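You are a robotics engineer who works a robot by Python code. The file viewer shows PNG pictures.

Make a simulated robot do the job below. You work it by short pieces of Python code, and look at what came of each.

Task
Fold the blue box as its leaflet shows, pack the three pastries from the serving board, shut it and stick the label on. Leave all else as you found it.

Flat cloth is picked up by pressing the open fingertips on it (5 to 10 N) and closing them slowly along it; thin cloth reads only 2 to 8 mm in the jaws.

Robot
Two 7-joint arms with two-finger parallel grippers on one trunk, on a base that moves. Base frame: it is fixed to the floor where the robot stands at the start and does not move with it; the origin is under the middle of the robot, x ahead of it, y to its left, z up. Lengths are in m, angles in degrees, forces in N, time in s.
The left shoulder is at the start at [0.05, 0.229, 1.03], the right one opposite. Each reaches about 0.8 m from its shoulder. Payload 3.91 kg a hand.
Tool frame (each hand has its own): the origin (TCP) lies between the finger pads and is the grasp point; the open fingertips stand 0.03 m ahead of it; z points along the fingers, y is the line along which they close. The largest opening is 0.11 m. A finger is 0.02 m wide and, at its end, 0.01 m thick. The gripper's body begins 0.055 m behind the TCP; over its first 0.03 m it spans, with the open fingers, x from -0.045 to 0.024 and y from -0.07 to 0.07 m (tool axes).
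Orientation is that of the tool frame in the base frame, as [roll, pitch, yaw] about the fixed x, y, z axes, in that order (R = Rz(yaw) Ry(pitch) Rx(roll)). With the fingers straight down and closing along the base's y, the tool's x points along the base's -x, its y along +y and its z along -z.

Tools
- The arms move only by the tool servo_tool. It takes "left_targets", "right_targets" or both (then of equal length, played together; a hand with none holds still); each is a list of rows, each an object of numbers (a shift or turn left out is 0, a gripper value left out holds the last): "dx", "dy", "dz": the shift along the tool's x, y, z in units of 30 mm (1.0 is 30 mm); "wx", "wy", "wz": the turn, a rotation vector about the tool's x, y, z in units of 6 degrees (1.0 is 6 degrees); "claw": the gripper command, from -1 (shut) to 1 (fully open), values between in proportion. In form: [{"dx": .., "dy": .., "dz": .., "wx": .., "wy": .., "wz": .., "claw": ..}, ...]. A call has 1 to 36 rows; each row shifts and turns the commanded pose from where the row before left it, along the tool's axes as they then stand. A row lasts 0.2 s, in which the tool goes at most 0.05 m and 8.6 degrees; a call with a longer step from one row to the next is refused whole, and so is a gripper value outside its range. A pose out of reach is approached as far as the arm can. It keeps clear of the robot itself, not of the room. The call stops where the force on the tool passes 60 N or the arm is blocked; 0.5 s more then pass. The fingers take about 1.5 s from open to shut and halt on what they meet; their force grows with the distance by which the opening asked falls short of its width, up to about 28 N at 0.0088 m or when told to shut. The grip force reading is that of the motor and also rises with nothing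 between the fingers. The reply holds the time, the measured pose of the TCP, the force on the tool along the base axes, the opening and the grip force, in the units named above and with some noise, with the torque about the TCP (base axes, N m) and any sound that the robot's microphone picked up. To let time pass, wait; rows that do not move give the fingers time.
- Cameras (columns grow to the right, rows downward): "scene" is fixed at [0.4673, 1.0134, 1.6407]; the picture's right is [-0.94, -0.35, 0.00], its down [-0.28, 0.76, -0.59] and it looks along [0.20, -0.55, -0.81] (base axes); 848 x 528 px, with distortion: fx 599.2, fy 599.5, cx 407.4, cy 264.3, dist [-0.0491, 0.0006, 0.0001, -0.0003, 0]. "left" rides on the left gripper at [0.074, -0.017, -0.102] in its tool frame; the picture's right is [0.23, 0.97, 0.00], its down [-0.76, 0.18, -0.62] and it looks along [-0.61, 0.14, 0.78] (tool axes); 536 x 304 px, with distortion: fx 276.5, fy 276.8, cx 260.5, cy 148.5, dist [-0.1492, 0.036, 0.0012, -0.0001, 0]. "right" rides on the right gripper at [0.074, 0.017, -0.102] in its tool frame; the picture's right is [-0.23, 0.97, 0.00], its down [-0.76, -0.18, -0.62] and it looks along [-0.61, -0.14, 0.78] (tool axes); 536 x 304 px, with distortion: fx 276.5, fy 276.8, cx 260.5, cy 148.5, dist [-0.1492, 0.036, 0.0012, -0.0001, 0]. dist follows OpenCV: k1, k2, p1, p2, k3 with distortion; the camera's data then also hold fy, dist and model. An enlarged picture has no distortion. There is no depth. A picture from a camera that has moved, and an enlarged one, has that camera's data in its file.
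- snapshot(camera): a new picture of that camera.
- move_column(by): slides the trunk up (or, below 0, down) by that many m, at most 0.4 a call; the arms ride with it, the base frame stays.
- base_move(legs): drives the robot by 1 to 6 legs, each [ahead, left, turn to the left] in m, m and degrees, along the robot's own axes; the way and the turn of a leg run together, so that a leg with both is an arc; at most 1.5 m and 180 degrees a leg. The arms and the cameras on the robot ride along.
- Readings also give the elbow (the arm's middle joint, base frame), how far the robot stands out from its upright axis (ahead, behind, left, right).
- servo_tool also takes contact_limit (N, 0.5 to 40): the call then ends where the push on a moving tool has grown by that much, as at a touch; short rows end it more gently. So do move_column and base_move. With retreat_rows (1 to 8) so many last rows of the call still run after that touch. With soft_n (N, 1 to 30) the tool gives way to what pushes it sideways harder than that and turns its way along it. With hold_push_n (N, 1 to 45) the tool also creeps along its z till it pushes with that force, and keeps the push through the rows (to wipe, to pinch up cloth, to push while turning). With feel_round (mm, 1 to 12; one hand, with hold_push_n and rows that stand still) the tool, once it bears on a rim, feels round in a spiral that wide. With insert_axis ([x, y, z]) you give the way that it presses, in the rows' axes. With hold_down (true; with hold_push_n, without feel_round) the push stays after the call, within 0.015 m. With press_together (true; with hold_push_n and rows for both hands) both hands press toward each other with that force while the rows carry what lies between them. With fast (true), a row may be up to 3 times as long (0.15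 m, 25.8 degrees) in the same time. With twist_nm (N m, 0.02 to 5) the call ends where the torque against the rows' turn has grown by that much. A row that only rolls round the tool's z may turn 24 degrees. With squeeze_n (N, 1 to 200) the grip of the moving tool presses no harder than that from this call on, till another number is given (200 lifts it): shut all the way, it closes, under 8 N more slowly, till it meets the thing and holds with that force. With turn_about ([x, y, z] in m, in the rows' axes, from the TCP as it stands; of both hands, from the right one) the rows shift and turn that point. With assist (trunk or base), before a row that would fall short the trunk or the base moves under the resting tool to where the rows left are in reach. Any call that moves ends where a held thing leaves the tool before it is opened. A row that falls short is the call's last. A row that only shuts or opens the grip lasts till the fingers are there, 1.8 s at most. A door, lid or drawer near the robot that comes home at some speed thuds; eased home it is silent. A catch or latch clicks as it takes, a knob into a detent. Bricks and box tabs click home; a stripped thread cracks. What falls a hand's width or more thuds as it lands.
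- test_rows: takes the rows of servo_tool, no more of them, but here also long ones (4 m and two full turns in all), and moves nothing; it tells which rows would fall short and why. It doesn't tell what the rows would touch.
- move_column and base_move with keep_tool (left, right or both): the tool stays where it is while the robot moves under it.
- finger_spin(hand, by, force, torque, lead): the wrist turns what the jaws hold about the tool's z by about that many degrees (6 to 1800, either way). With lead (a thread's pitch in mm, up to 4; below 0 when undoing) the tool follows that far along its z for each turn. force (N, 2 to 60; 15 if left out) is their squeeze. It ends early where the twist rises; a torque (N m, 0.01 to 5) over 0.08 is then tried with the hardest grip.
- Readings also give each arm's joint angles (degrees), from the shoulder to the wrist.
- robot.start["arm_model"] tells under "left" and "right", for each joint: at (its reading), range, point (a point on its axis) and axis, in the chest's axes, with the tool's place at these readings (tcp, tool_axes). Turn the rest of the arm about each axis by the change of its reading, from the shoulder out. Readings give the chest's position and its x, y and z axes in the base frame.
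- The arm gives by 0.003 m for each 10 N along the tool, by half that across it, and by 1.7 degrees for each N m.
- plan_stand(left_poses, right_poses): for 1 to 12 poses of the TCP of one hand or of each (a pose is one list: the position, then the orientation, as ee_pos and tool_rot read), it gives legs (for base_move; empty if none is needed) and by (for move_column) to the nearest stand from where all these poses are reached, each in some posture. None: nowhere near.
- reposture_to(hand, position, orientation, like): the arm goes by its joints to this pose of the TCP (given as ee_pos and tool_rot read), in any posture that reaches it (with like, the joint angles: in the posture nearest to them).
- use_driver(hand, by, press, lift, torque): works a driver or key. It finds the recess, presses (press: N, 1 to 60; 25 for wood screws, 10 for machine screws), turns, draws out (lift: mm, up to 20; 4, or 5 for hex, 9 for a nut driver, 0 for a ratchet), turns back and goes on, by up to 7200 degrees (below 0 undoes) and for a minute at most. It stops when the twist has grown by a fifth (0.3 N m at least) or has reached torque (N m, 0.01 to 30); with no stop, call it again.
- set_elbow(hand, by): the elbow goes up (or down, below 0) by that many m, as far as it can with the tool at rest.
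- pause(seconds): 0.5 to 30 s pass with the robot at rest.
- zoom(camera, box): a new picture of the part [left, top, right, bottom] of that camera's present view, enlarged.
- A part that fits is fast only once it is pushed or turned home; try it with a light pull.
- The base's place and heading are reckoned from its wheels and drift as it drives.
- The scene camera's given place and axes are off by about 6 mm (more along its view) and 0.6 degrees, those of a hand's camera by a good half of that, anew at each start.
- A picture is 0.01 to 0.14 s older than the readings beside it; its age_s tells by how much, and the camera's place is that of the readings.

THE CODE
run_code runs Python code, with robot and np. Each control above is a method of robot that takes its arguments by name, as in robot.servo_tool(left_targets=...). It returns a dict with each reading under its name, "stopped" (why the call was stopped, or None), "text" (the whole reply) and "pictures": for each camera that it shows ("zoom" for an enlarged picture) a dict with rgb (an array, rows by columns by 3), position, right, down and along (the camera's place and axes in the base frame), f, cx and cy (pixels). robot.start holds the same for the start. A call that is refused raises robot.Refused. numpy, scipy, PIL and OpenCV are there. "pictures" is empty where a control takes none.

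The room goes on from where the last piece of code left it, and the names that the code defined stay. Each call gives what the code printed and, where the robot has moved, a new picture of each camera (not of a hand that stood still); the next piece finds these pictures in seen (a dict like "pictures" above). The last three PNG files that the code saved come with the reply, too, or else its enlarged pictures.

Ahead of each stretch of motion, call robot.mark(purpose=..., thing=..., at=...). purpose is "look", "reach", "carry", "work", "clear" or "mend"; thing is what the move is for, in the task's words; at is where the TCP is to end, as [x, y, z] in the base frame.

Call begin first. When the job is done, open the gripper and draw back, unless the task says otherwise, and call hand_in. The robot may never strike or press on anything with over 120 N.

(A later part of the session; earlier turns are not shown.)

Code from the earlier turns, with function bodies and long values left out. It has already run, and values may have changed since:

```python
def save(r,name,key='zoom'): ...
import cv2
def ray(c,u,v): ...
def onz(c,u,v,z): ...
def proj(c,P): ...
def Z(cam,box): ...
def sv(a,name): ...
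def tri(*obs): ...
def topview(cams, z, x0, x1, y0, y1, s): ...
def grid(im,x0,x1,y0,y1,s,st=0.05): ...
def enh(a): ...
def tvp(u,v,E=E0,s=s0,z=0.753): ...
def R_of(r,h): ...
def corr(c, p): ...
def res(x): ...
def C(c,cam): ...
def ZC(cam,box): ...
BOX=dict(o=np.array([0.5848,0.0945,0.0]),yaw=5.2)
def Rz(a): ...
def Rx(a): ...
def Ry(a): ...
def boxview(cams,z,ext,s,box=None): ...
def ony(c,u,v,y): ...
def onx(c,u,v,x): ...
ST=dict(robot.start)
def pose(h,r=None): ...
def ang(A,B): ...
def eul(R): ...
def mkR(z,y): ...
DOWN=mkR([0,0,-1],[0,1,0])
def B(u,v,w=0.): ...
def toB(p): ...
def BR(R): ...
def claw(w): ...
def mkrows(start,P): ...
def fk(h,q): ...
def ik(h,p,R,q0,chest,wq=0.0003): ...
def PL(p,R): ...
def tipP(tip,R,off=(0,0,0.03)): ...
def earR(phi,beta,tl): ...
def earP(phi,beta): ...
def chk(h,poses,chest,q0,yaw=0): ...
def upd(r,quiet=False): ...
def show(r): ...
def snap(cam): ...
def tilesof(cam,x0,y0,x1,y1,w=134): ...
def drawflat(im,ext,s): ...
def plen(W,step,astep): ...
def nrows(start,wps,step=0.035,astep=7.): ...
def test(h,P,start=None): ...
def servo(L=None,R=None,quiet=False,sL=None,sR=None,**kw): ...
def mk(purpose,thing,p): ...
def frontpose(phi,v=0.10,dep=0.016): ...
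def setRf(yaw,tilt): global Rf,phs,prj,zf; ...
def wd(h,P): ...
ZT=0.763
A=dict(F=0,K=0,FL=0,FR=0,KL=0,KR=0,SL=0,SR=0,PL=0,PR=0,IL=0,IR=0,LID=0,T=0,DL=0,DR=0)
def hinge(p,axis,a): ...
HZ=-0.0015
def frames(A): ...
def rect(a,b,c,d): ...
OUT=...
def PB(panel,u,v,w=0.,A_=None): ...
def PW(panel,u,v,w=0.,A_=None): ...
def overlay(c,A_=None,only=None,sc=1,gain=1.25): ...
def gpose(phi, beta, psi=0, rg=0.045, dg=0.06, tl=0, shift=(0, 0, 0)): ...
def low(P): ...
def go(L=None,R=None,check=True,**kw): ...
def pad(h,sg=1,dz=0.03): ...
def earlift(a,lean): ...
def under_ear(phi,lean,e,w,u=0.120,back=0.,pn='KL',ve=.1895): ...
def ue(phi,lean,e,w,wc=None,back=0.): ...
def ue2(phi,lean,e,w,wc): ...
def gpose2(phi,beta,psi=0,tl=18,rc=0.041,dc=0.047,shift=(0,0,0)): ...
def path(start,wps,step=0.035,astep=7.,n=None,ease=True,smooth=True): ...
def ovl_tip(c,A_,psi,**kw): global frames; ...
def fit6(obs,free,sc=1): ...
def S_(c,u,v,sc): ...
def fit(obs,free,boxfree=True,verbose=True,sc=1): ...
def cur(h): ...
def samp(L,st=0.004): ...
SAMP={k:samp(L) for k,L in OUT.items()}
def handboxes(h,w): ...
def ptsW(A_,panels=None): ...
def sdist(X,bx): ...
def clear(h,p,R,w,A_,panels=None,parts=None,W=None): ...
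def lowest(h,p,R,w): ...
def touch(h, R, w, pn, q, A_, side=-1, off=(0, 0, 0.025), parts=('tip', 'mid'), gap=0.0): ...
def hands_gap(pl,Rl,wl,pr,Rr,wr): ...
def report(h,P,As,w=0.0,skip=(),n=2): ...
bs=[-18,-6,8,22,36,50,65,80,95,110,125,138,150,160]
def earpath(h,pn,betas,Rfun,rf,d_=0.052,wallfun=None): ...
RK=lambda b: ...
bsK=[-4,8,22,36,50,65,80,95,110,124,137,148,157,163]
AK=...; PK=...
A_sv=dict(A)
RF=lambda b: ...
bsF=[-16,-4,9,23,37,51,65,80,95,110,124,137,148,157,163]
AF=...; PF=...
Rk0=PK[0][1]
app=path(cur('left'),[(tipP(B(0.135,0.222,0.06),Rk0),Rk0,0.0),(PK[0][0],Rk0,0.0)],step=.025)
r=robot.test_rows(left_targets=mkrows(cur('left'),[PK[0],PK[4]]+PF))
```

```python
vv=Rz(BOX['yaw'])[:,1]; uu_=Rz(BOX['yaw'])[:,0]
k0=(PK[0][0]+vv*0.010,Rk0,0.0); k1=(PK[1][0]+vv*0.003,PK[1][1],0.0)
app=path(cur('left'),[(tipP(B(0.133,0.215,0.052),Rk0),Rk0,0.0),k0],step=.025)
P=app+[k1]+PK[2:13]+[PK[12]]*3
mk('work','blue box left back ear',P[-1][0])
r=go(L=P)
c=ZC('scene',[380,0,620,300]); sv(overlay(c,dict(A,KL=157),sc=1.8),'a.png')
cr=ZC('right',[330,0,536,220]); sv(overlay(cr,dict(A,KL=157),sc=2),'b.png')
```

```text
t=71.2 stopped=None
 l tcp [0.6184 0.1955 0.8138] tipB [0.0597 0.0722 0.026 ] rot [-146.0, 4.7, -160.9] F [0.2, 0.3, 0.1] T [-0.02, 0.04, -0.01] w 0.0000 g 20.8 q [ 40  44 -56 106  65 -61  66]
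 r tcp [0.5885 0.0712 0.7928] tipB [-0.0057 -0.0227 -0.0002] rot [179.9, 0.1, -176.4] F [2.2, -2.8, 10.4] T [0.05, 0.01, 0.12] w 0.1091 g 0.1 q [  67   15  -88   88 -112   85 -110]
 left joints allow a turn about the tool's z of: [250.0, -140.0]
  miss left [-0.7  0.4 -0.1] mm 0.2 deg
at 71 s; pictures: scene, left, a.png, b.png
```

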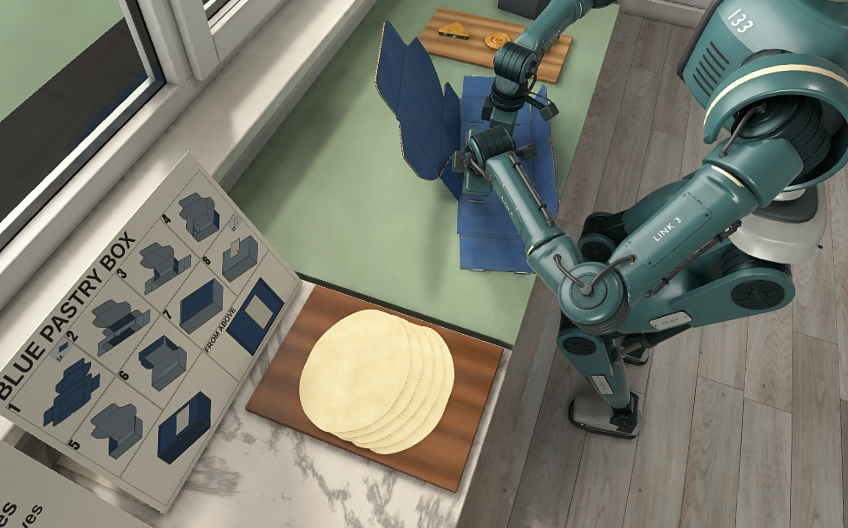

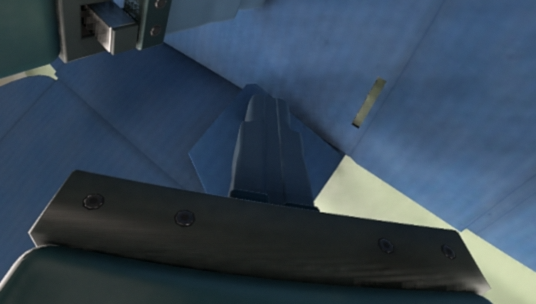

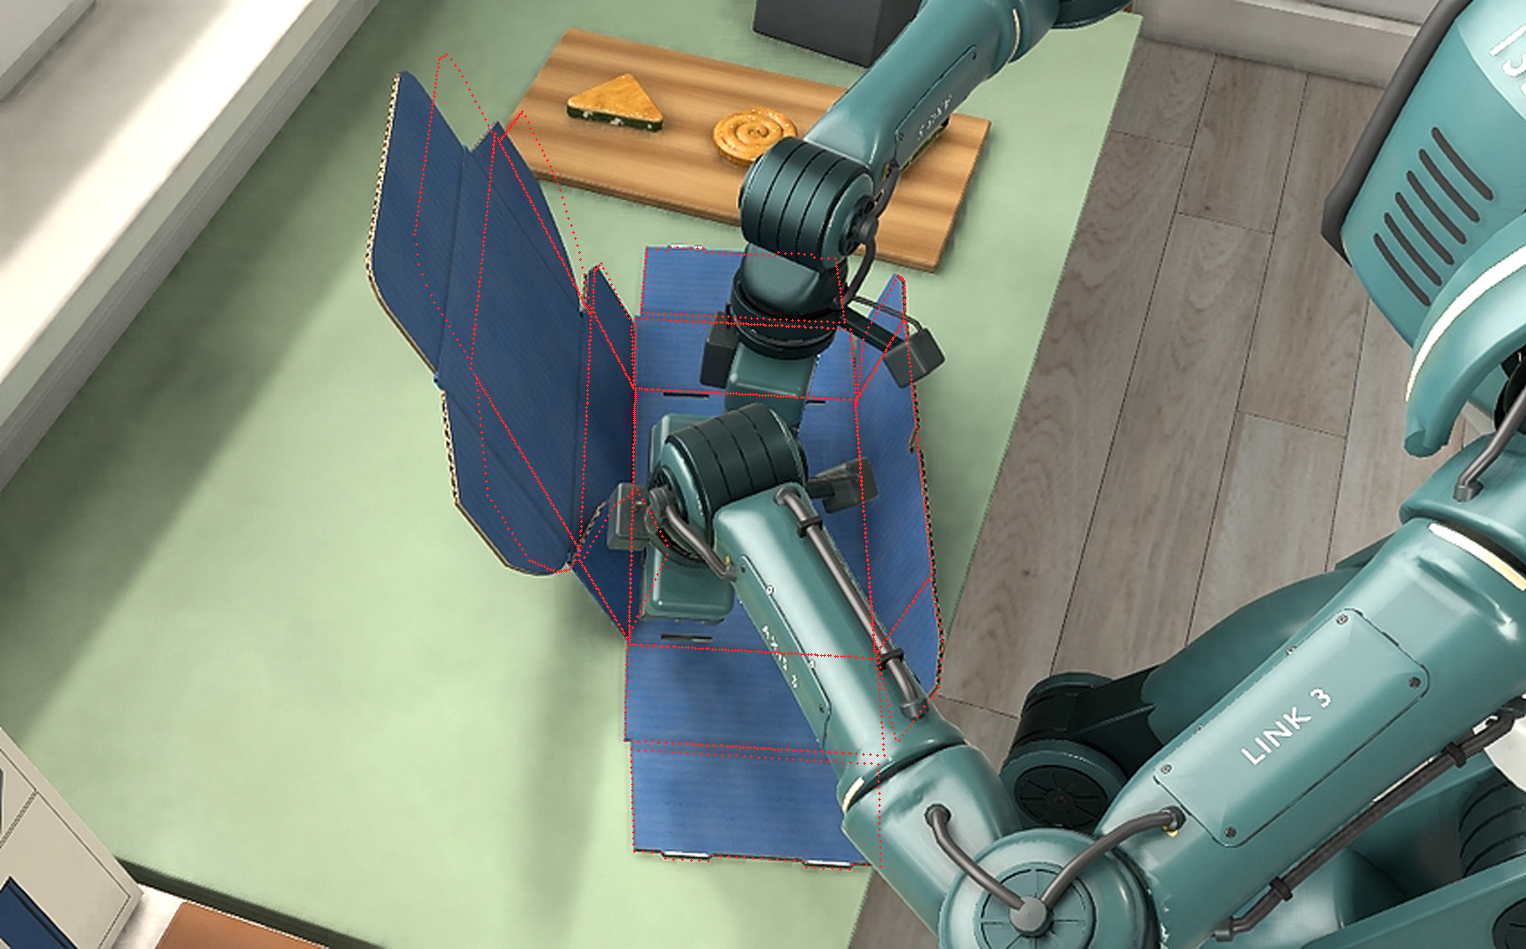

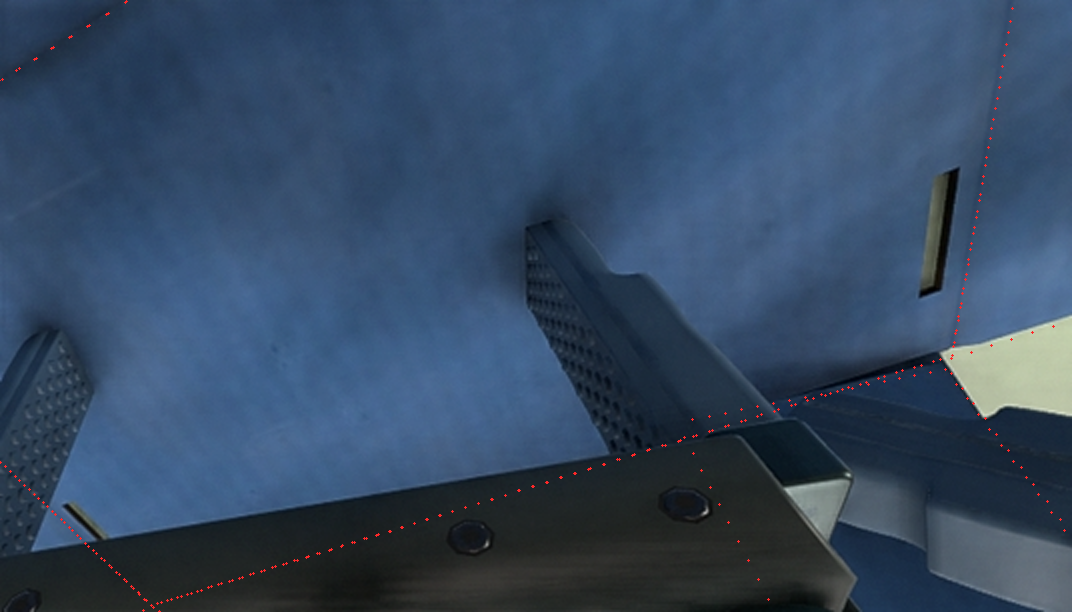

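```python
A['K']=60
Rf0=PF[0][1]
f0=(PF[0][0]+vv*0.008,Rf0,0.0)
ret=path(cur('left'),[PK[10],PK[8],(tipP(B(0.015,0.135,0.04),PK[6][1]),PK[6][1]),(tipP(B(-0.03,0.195,0.055),Rf0),Rf0),(tipP(B(-0.10,0.222,0.05),Rf0),Rf0),(tipP(B(-0.128,0.195,0.033),Rf0),Rf0),f0],step=.028)
report('left',ret,[dict(A,KL=150)]*2+[dict(A,KL=80)]*(len(ret)-2))
P=ret+PF[1:14]+[PF[14]]*2
print(len(P))
mk('work','blue box left front ear',P[-1][0])
r=go(L=P)
c=ZC('scene',[380,0,620,300]); sv(overlay(c,dict(A,KL=80,FL=160),sc=1.8),'a.png')
cl=snap('left'); sv(overlay(cl,dict(A,KL=80,FL=160),sc=2),'b.png')
```

```text
[0.051 0.081 0.031] KL/tip- 6 base/tip+ 25 K/tip+ 27 | low 28 | hands 34
[0.041 0.104 0.035] KL/tip- 27 base/tip+ 29 SL/tip+ 30 | low 32 | hands 55
[0.025 0.125 0.038] KL/tip- -6 SL/tip+ 32 base/tip+ 35 | low 35 | hands 69
[0.008 0.144 0.042] KL/tip- 6 SL/tip+ 37 base/tip+ 48 | low 39 | hands 85
[-0.004  0.166  0.048] KL/tip- 32 SL/tip+ 43 PL/tip+ 49 | low 45 | hands 106
[-0.019  0.187  0.054] PL/tip+ 49 SL/tip+ 49 IL/tip+ 50 | low 51 | hands 126
[-0.041  0.2    0.055] FL/tip- 48 IL/tip+ 50 PL/tip+ 50 | low 52 | hands 142
[-0.065  0.21   0.054] FL/tip- 27 IL/tip+ 49 PL/tip+ 51 | low 51 | hands 158
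[-0.089  0.219  0.052] FL/tip- 20 IL/tip+ 47 PL/tip+ 52 | low 49 | hands 175
[-0.112  0.217  0.045] FL/tip- 18 IL/tip+ 50 PL/tip+ 53 | low 42 | hands 184
[-0.127  0.199  0.035] FL/tip- 17 SL/tip+ 49 IL/tip+ 52 | low 32 | hands 170
[-0.127  0.176  0.024] FL/mid- 16 SL/tip+ 43 PL/tip+ 48 | low 21 | hands 147
[-0.123  0.166  0.019] FL/mid- 12 SL/tip+ 37 PL/tip+ 47 | low 17 | hands 137
28
t=76.9 stopped=None
 l tcp [0.5112 0.1605 0.8111] tipB [-0.0572  0.0675  0.0232] rot [-146.1, -2.0, -165.3] F [0.5, 0.0, 0.3] T [0.01, -0.05, 0.0] w 0.0000 g 20.9 q [ 33  47 -59 122  62 -64  76]
 r tcp [0.5882 0.0708 0.7919] tipB [-0.0061 -0.0231 -0.0011] rot [-179.9, 0.2, -176.7] F [1.9, -0.6, 10.2] T [0.05, -0.02, 0.03] w 0.1097 g 0.1 q [  67   15  -88   88 -112   85 -109]
 left joints allow a turn about the tool's z of: [310.0, -130.0]
  miss left [ 1.  -1.1  1. ] mm 0.4 deg
at 77 s; pictures: scene, left, a.png, b.png
```

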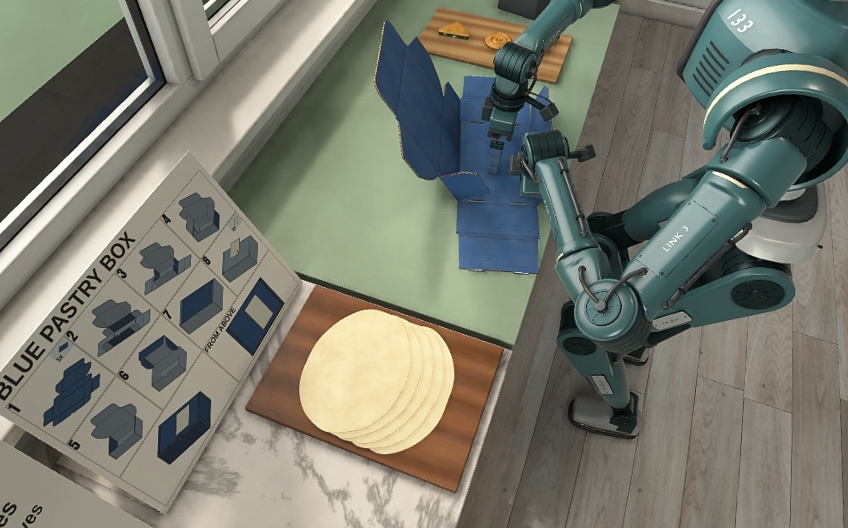

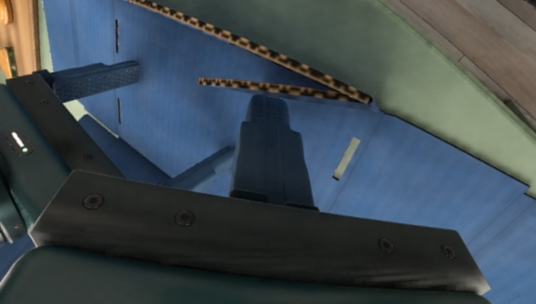

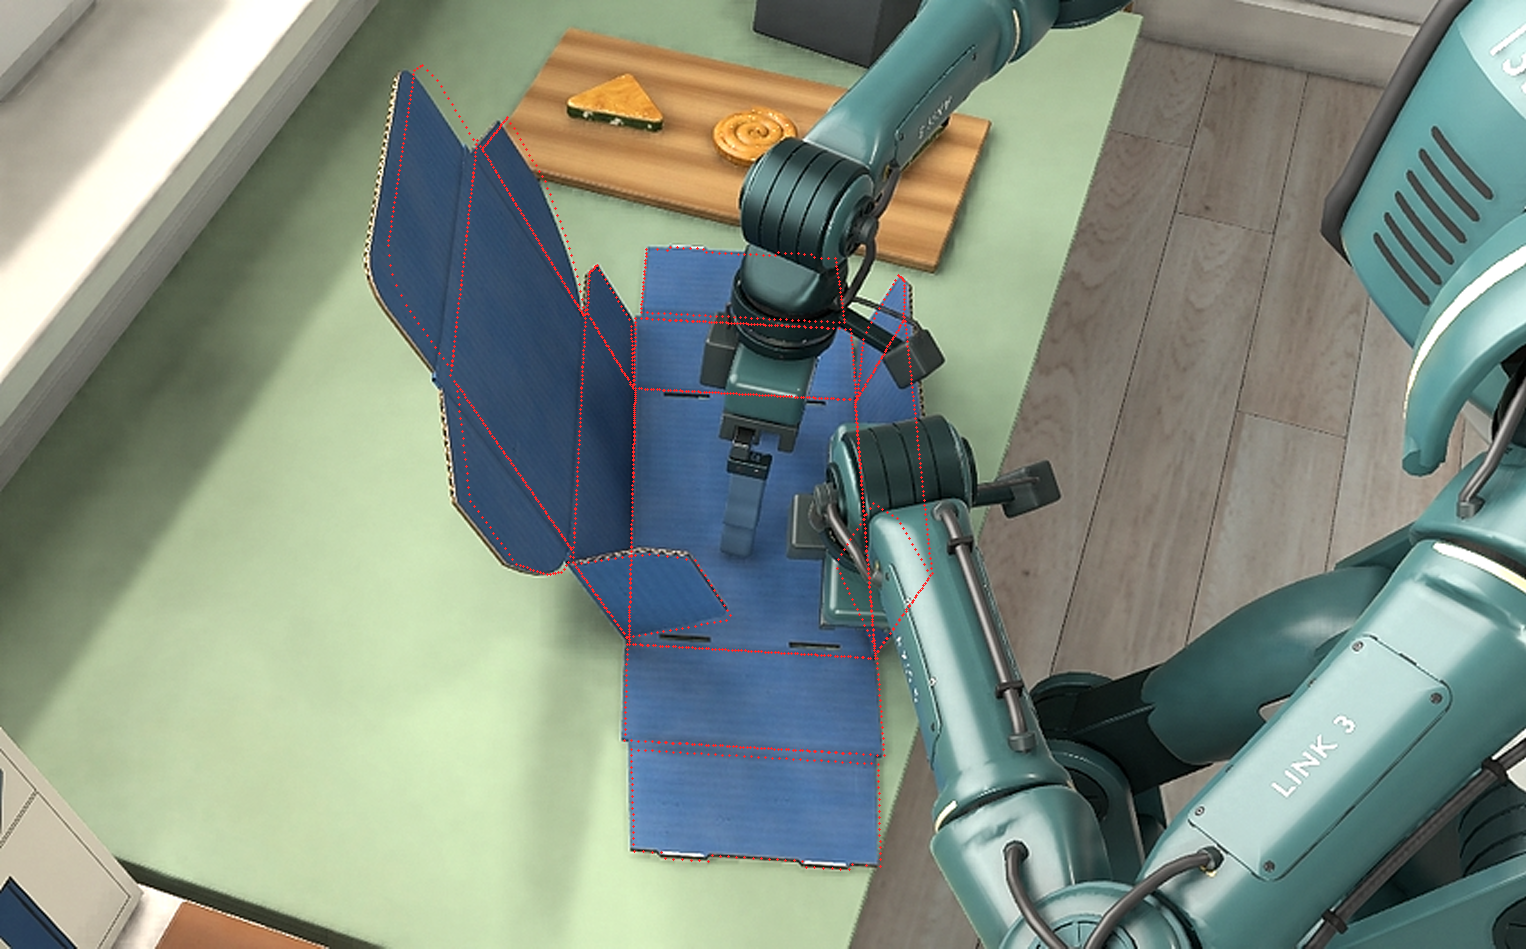

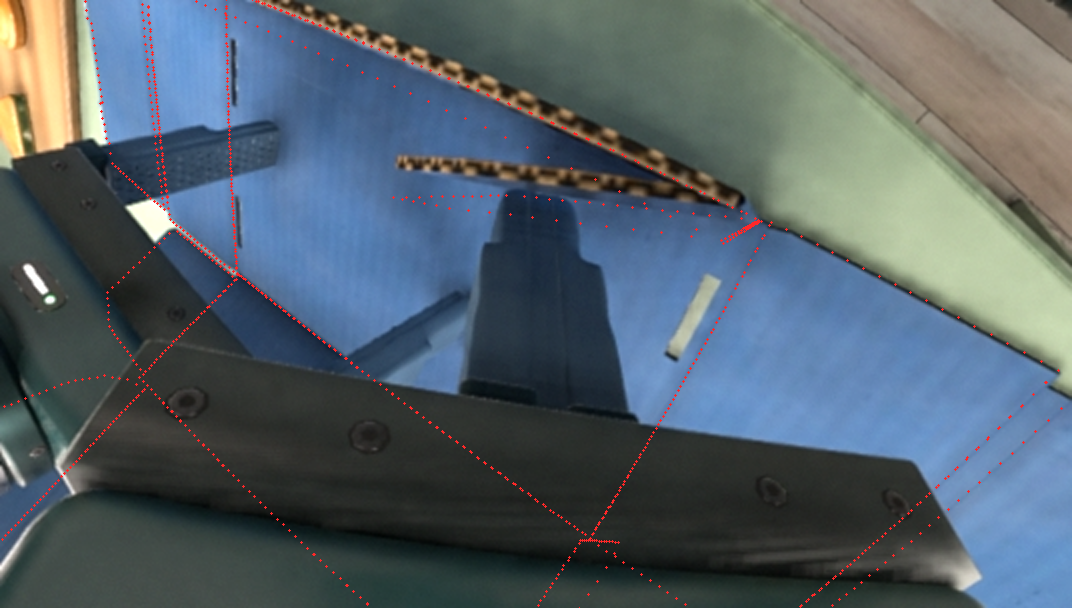

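```python
o=[S_(c,*p,1.8)+(pn,q) for p,pn,q in [((663,392),'base',(.057,-.1165,0)),((709,394),'base',(.025,-.1165,0)),((840,643),'base',(-.057,.112,0)),((790,641),'base',(-.025,.112,0)),((660,634),'base',(.057,.112,0)),((711,637),'base',(.025,.112,0)),
 ((646,247),'IR',(.071,-.279,0)),((631,849),'IL',(.071,.279,0)),((878,861),'IL',(-.071,.279,0)),((884,755),'SL',(-.078,.1975,0)),((623,739),'SL',(.078,.1975,0)),
 ((436,380),'LID',(.3045,.1095,HZ)),((499,122),'DR',(.273,-.1775,HZ)),((454,503),'DL',(.22,.1775,HZ)),((598,266),'KR',(.136,-.19,HZ)),((687,553),'KL',(.136,.19,HZ)),((727,610),'KL',(.084,.19,HZ)),((639,550),'KL',(.1485,.166,HZ))]]
A['KL']=80; fit(o,['K','LID','KL','KR']); A['FL']=82; A['F']=74
def TB(T): # box-frame transform -> world
    W=np.eye(4); W[:3,:3]=Rz(BOX['yaw']); W[:3,3]=BOX['o']+[0,0,ZT]; return W@T
def Tof(p,R): T=np.eye(4); T[:3,:3]=R; T[:3,3]=p; return T
Afin=dict(A,K=85,KL=101)
Tf=TB(frames(Afin)['KL']); nrm=Tf[:3,2]   # ear's inner normal
zd=Rz(BOX['yaw'])@np.array([np.sin(np.radians(9)),0,-np.cos(np.radians(9))]); y_=-nrm
zd=zd-y_*(zd@y_); Rfin=mkR(zd,y_); 
qe=PW('KL',.079,.1175+.052,HZ,A_=Afin); pf=qe-Rfin[:,2]*0.03
pf=pf+Rfin[:,2]*(lowest('left',pf,Rfin,0.003)[0]-0.003)/-Rfin[2,2]
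GRIP=np.linalg.inv(Tf)@Tof(pf,Rfin)
def ongrip(A_,pn='KL',G=None,pre=np.eye(4)):
    T=TB(pre@frames(A_)[pn])@(GRIP if G is None else G); return (T[:3,3],T[:3,:3])
g0=ongrip(A); print(eul(g0[1]),eul(Rfin),toB(pf+Rfin[:,2]*.03))
As=[dict(A,K=k,KL=b) for k,b in((A['K'],A['KL']),(66,88),(74,95),(80,99),(85,101))]
report('left',[ongrip(a)+(0.003,) for a in As],As,n=3)
Rm=BR(Rx(-22)@DOWN)
app=path(cur('left'),[PF[11],PF[9],(tipP(B(-0.018,0.127,0.05),PF[7][1]),PF[7][1],0.0),(tipP(B(0.0,0.138,0.10),Rm),Rm,0.0),(g0[0]-g0[1][:,2]*0.078,g0[1],0.028),(g0[0]-g0[1][:,2]*0.045,g0[1],0.028),(g0[0],g0[1],0.028)],step=.028,astep=7.5)
report('left',app,[A]*len(app)); test('left',app+[ongrip(a) for a in As],cur('left'))
```

```text
box [0.5883 0.095  0.    ] 15.57 {'K': 57.0, 'LID': 1.8, 'KL': 82.2, 'KR': 0.6} res mm [ 0.2 -0.2 -0.1  0.2  0.8  1.   0.1  0.4 -0.3 -0.1 -0.4 -0.1  0.6  0.2  0.4  0.   0.3  2.1 -0.8 -0.7 -0.1 -0.6  0.4  0.  -0.8 -0.4 29.1 35.9 -0.3 -1.1 -0.2
  0.7 -0.6 -1.3  1.   0.3]
[-175.4953  -18.9159 -172.493 ] [ 179.0357    8.8428 -153.6232] [0.0268 0.1077 0.0015]
[0.034 0.124 0.025] KL/fb+ 0 SL/tip+ 21 base/tip- 22 DL/motor 24 | low 24 | hands 30
[0.03  0.119 0.018] KL/fb+ 0 SL/tip+ 16 base/tip+ 16 DL/motor 27 | low 19 | hands 18
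[0.028 0.113 0.011] KL/fb+ 0 base/tip- 11 SL/tip+ 11 LID/motor 26 | low 14 | hands 4
[0.027 0.109 0.006] KL/fb+ 0 base/tip- 5 SL/tip+ 6 FL/rail 22 | low 8 | hands -4
[0.027 0.108 0.001] KL/fb+ 0 base/tip- 0 SL/tip+ 2 FL/rail 10 | low 3 | hands -9
[-0.047  0.077  0.026] FL/fb+ -8 base/tip+ 20 F/tip+ 24 | low 23 | hands 25
[-0.035  0.101  0.028] FL/mid+ -9 base/tip+ 23 SL/tip+ 25 | low 26 | hands 48
[-0.024  0.122  0.039] FL/tip- -6 KL/tip+ 33 SL/tip+ 33 | low 36 | hands 65
[-0.014  0.131  0.062] FL/tip- -3 KL/tip+ 29 SL/tip+ 57 | low 60 | hands 70
[-0.008  0.136  0.087] FL/tip- 14 KL/tip+ 38 F/tip- 82 | low 85 | hands 75
[0.002 0.138 0.1  ] FL/tip- 33 KL/tip- 39 SL/tip+ 92 | low 94 | hands 66
[0.02  0.134 0.099] KL/tip- 24 FL/tip- 44 SL/tip+ 92 | low 95 | hands 65
[0.042 0.13  0.099] KL/tip+ 16 FL/tip- 62 DL/motor 70 | low 95 | hands 64
[0.058 0.127 0.098] KL/tip+ 15 DL/motor 47 LID/motor 53 | low 96 | hands 65
[0.056 0.126 0.088] KL/tip+ 12 DL/motor 38 LID/motor 42 | low 86 | hands 54
[0.047 0.126 0.062] KL/mid+ 12 DL/motor 32 LID/motor 37 | low 60 | hands 37
[0.038 0.125 0.036] KL/mid+ 12 DL/motor 27 LID/motor 31 | low 35 | hands 32
[0.034 0.124 0.025] KL/fb+ 12 SL/tip+ 20 base/tip- 23 | low 23 | hands 30
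left 18 every row is in reach
at 77 s; pictures: scene
```

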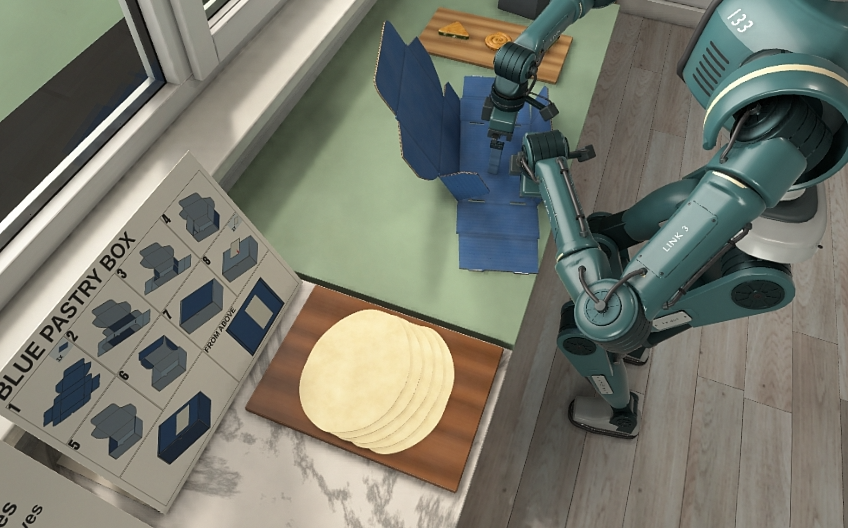

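```python
mk('reach','blue box left back ear',g0[0])
r=go(L=app)
cl=ZC('left',[120,20,440,200]); sv(overlay(cl,sc=2,only=['KL','FL','base']),'a.png')
```

```text
t=80.0 stopped=None
 l tcp [0.5952 0.2263 0.8162] tipB [0.0318 0.1236 0.0249] rot [-175.3, -19.1, -172.4] F [0.2, -0.5, 0.1] T [-0.03, -0.02, 0.03] w 0.0281 g 0.1 q [ 59  33 -68  86  82 -98  58]
 r tcp [0.5882 0.0708 0.7919] tipB [-0.0065 -0.0233 -0.0011] rot [-179.9, 0.2, -176.7] F [1.9, 0.0, 9.2] T [-0.04, 0.0, 0.03] w 0.1097 g 0.0 q [  67   15  -88   88 -112   85 -109]
 left joints allow a turn about the tool's z of: [230.0, -110.0]
  miss left [-1.5 -1.2 -0. ] mm 0.3 deg
at 80 s; pictures: scene, left, a.png
```

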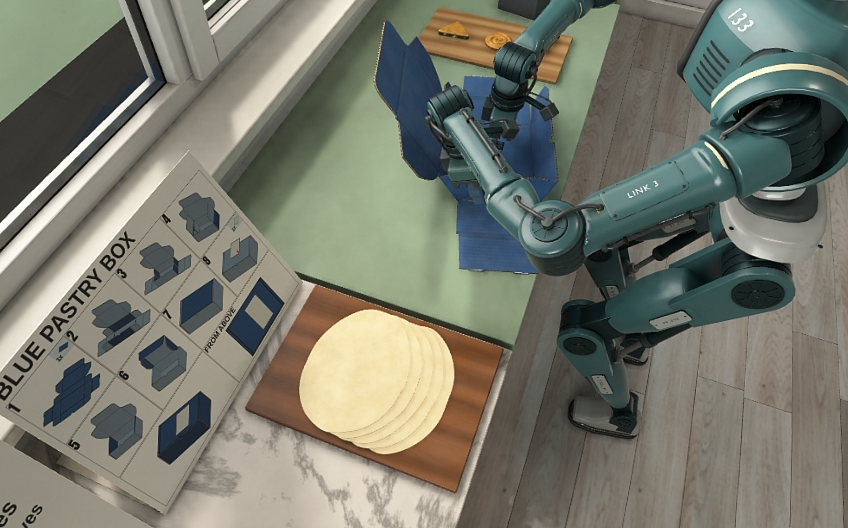

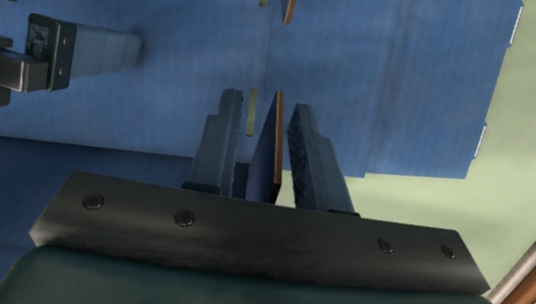

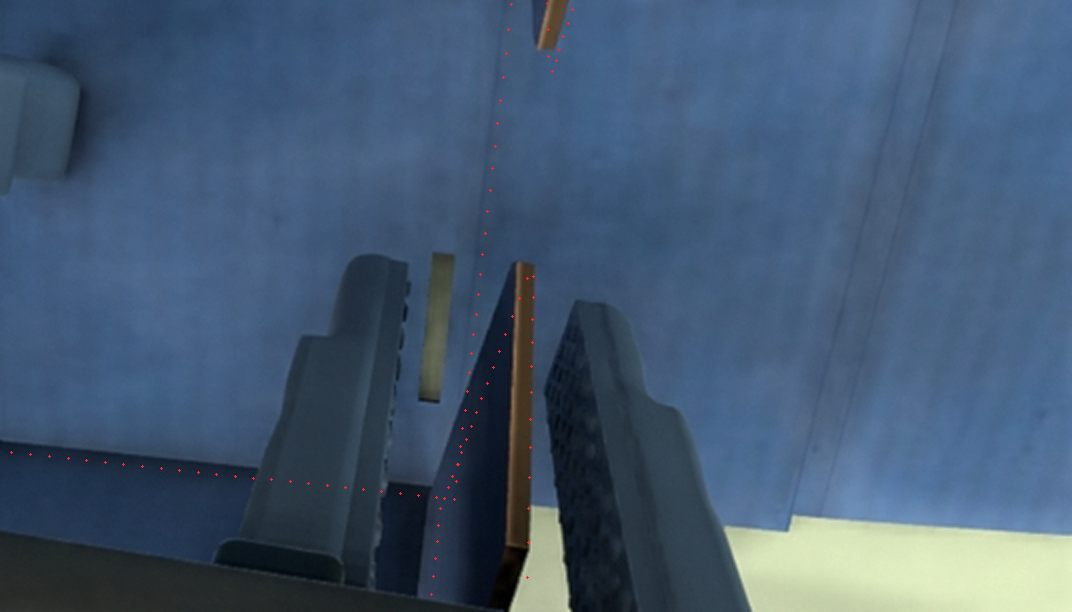

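```python
p,R=cur('left'); mk('reach','blue box left back ear',p)
r=go(L=[(p,R,0.0)]); A['FL']=83
Asv=dict(A); A.update(K=85,KL=101)
RFr=lambda b:BR(Rx(np.interp(b,[0,90,160],[34,30,28]))@DOWN)
PF,AF=earpath('right','FR',bsF,RFr,lambda b:np.interp(b,[0,60,160],[.036,.024,.02]),wallfun=lambda b:A['F']+np.interp(b,[-6,50,100,160],[0,3,1,-2]))
RKr=lambda b:BR(Rx(np.interp(b,[0,90,160],[34,30,28]))@Ry(-np.interp(b,[0,90,160],[3,8,14]))@DOWN)
bsK2=[-10,3,17,32,48,64,80,95,110,124,137,148,157,163]
A['FR']=83
PK,AK=earpath('right','KR',bsK2,RKr,lambda b:np.interp(b,[0,60,160],[.034,.024,.02]))
A['FR']=-7
def report2(h,P,As,po,w=0.):
    o='right' if h=='left' else 'left'; sv_={k:ST[k] for k in(o+'_ee_pos',o+'_tool_rot')}
    ST[o+'_ee_pos']=po[0]; ST[o+'_tool_rot']=eul(po[1]); report(h,P,As,w); ST.update(sv_)
Lfin=ongrip(A)
report2('right',PF[::2],AF[::2],Lfin); print(); report2('right',PK,AK,Lfin)
vv=Rz(BOX['yaw'])[:,1]; uu_=Rz(BOX['yaw'])[:,0]
Rf0=PF[0][1]; f0=(PF[0][0]-vv*0.008,Rf0,0.0); R1=BR(Rx(8)@Rz(-8)@DOWN)
ex=path(cur('right'),[(cur('right')[0]+[0,-0.006,0.03],cur('right')[1],0.0),(tipP(B(-0.02,-0.11,0.07),R1),R1,0.0),(tipP(B(-0.07,-0.205,0.065),Rf0),Rf0,0.0),(tipP(B(-0.125,-0.205,0.04),Rf0),Rf0,0.0),f0],step=.03)
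print(); report('right',[(e[0],e[1],max(0,0.11-0.014*i)) for i,e in enumerate(ex)],[A]*len(ex))
print(robot.test_rows(right_targets=mkrows(cur('right'),ex+PF[1::2]+PK[::2]))['text'])
A.update(Asv)
```

```text
t=81.0 stopped=None
 l tcp [0.597  0.2275 0.818 ] tipB [0.034  0.1244 0.0267] rot [-175.7, -18.9, -172.2] F [-0.5, 2.1, -0.2] T [0.19, 0.05, 0.01] w 0.0024 g 28.0 q [ 59  33 -69  86  82 -98  58]
 r tcp [0.5882 0.0708 0.7919] tipB [-0.0065 -0.0233 -0.0011] rot [-179.9, 0.2, -176.7] F [1.8, -1.3, 9.7] T [-0.01, 0.0, 0.05] w 0.1097 g 0.1 q [  67   15  -88   88 -112   85 -109]
 left joints allow a turn about the tool's z of: [230.0, -110.0]
  miss left [ 0.3 -0.   1.8] mm 0.3 deg
[-0.124 -0.158  0.018] FR/mid- 0 SR/tip- 38 F/tip+ 41 | low 16 | hands 206
[-0.096 -0.169  0.025] FR/mid+ 0 SR/tip- 21 PR/tip- 30 | low 22 | hands 215
[-0.066 -0.166  0.026] FR/tip+ 0 SR/tip- 22 PR/tip- 31 | low 24 | hands 202
[-0.043 -0.151  0.027] FR/tip+ 0 SR/tip- 22 F/tip+ 38 | low 25 | hands 182
[-0.032 -0.123  0.03 ] FR/tip+ 0 SR/tip- 25 base/tip- 27 | low 28 | hands 152
[-0.034 -0.098  0.029] FR/tip+ 0 base/tip- 24 SR/tip- 28 | low 27 | hands 125
[-0.045 -0.079  0.026] FR/tip+ -0 base/tip- 21 F/tip- 27 | low 24 | hands 106
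[-0.057 -0.069  0.022] FR/tip+ 0 F/tip- 15 base/tip- 17 | low 20 | hands 99

[ 0.108 -0.163  0.026] DR/rail -10 KR/mid- 0 SR/tip- 28 | low 23 | hands 210
[ 0.094 -0.167  0.027] DR/rail -6 KR/mid+ 0 SR/tip- 22 | low 24 | hands 212
[ 0.079 -0.169  0.025] DR/rail -6 KR/mid+ 0 SR/tip- 20 | low 23 | hands 209
[ 0.065 -0.167  0.024] KR/tip+ -0 DR/rail 3 SR/tip- 18 | low 21 | hands 203
[ 0.052 -0.161  0.023] KR/tip+ 0 SR/tip- 17 DR/rail 18 | low 20 | hands 194
[ 0.04  -0.151  0.021] KR/tip+ 0 SR/tip- 16 DR/motor 20 | low 19 | hands 181
[ 0.031 -0.138  0.022] KR/tip+ 0 SR/tip- 16 DR/motor 21 | low 19 | hands 166
[ 0.027 -0.123  0.021] KR/tip+ 0 SR/tip- 15 base/tip- 18 | low 18 | hands 150
[ 0.027 -0.11   0.021] KR/tip+ 0 base/tip- 15 SR/tip- 15 | low 18 | hands 135
[ 0.029 -0.098  0.02 ] KR/tip+ 0 base/tip- 14 SR/tip- 20 | low 17 | hands 123
[ 0.033 -0.088  0.019] KR/tip+ 0 base/tip- 13 FR/rail 18 | low 16 | hands 111
[ 0.04  -0.079  0.018] KR/tip+ 0 base/tip- 12 FR/rail 21 | low 15 | hands 102
[ 0.046 -0.073  0.017] KR/tip+ 0 base/tip- 11 DR/motor 17 | low 14 | hands 95
[ 0.052 -0.07   0.017] KR/tip+ 0 base/tip- 10 DR/motor 12 | low 13 | hands 92

[-0.007 -0.025  0.014] base/tip+ 14 SR/tip- 32 LID/motor 41 | low 17 | hands 32
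[-0.009 -0.036  0.039] base/tip- 38 LID/motor 44 SR/tip- 46 | low 41 | hands 47
[-0.012 -0.058  0.055] LID/motor 48 T/motor 52 base/tip- 52 | low 55 | hands 78
[-0.014 -0.083  0.065] LID/motor 52 T/motor 55 DR/motor 56 | low 64 | hands 110
[-0.02  -0.109  0.07 ] DR/motor 57 LID/motor 57 FR/tip- 61 | low 68 | hands 141
[-0.028 -0.133  0.07 ] FR/tip- 56 F/tip+ 60 SR/tip- 63 | low 66 | hands 175
[-0.038 -0.156  0.069] FR/tip- 50 F/tip+ 53 SR/tip- 62 | low 65 | hands 208
[-0.049 -0.179  0.068] FR/tip- 41 F/tip+ 59 SR/tip- 62 | low 65 | hands 242
[-0.063 -0.199  0.066] FR/tip+ 32 IR/tip- 62 PR/tip- 62 | low 64 | hands 275
[-0.08  -0.208  0.061] FR/tip+ 20 IR/tip- 56 PR/tip- 57 | low 59 | hands 294
[-0.106 -0.207  0.051] FR/tip+ 9 IR/tip- 52 PR/tip- 52 | low 49 | hands 301
[-0.127 -0.202  0.036] FR/tip+ 17 SR/tip- 51 IR/tip- 53 | low 33 | hands 304
[-0.127 -0.177  0.023] FR/mid+ 13 SR/tip- 42 PR/tip- 47 | low 21 | hands 281
[-0.124 -0.166  0.018] FR/mid+ 11 SR/tip- 38 F/tip+ 48 | low 16 | hands 269
right hand would fall short: row 22 (row 22: joint 7 at its end (1 is at the shoulder); short by 0.022 m and 1.0 degrees; another posture of the arm reaches the last pose; with assist the robot looks for a place from which the rows are in reach)
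at 81 s; pictures: scene, left
```

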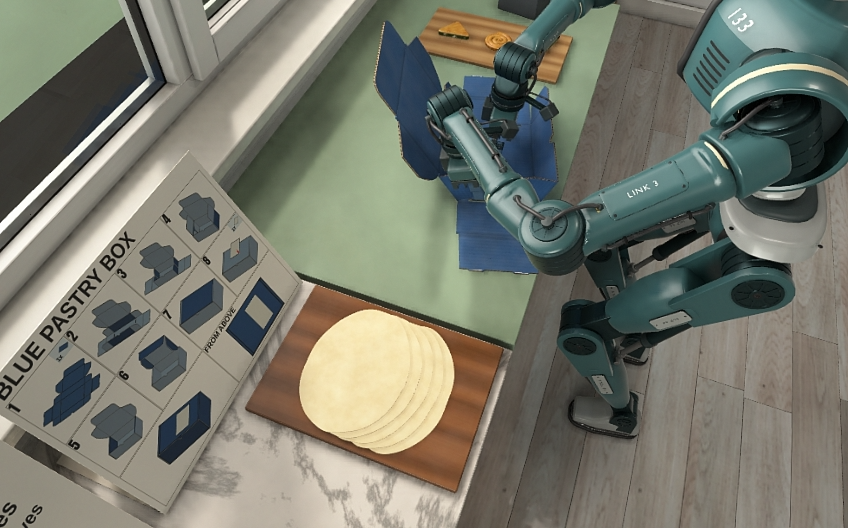

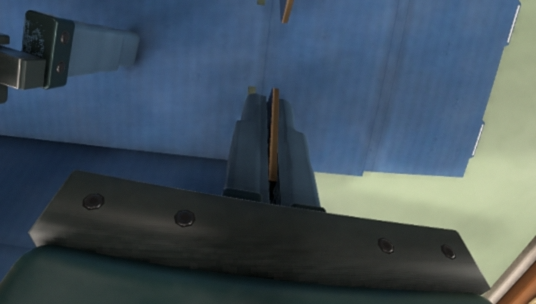

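```python
ks=[57,57,57,58,61,65,69,73,77,80,82.5,84,85,85.5]
PLu=[ongrip(dict(A,K=k,KL=np.interp(k,[57,70,85],[82.2,88,101]))) for k in ks]
print(len(PLu),len(ex))
mk('work','blue box back wall',PLu[-1][0])
r=go(L=PLu,R=ex)
p,R=cur('left')
r=go(L=[(p,R)]*4,hold_push_n=14,hold_down=True,check=False)
A.update(K=85,KL=101)
c=ZC('scene',[380,0,620,300]); sv(overlay(c,sc=1.8),'a.png')
cr=snap('right'); sv(overlay(cr,sc=2),'b.png')
```

```text
14 14
t=84.2 stopped=None
 l tcp [0.5814 0.202  0.7944] tipB [0.0269 0.1063 0.0018] rot [179.3, 9.6, -153.1] F [-1.3, 1.4, 3.9] T [0.1, -0.14, 0.03] w 0.0024 g 28.2 q [ 56  33 -77 106  52 -93  96]
 r tcp [ 0.5174 -0.1171  0.8036] tipB [-0.1254 -0.1685  0.0157] rot [146.0, -0.3, -164.4] F [-0.8, 0.7, -0.5] T [0.02, -0.03, -0.03] w 0.0000 g 17.6 q [  49   62  -72  109  -81   64 -161]
 left joints allow a turn about the tool's z of: [280.0, -110.0] | right joints allow a turn about the tool's z of: [330.0, -10.0]
  miss left [ 0.3 -1.4  0.8] mm 0.6 deg
  miss right [-0.3 -3.  -2.6] mm 0.3 deg
t=85.2 stopped=None
 l tcp [0.5824 0.201  0.7942] tipB [0.0279 0.105  0.0017] rot [179.6, 10.2, -153.1] F [-5.8, 0.5, 14.7] T [0.31, -0.43, 0.08] w 0.0024 g 28.2 q [ 56  33 -78 106  52 -93  96]
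 r tcp [ 0.5169 -0.1176  0.804 ] tipB [-0.126  -0.1688  0.0161] rot [146.0, -0.3, -164.4] F [-0.3, -0.4, 0.6] T [0.03, 0.01, 0.02] w 0.0000 g 18.1 q [  49   62  -72  109  -81   64 -161]
 left joints allow a turn about the tool's z of: [280.0, -130.0]
  miss left [ 1.3 -2.4  0.6] mm 1.1 deg
at 85 s; pictures: scene, right, left, a.png, b.png
```

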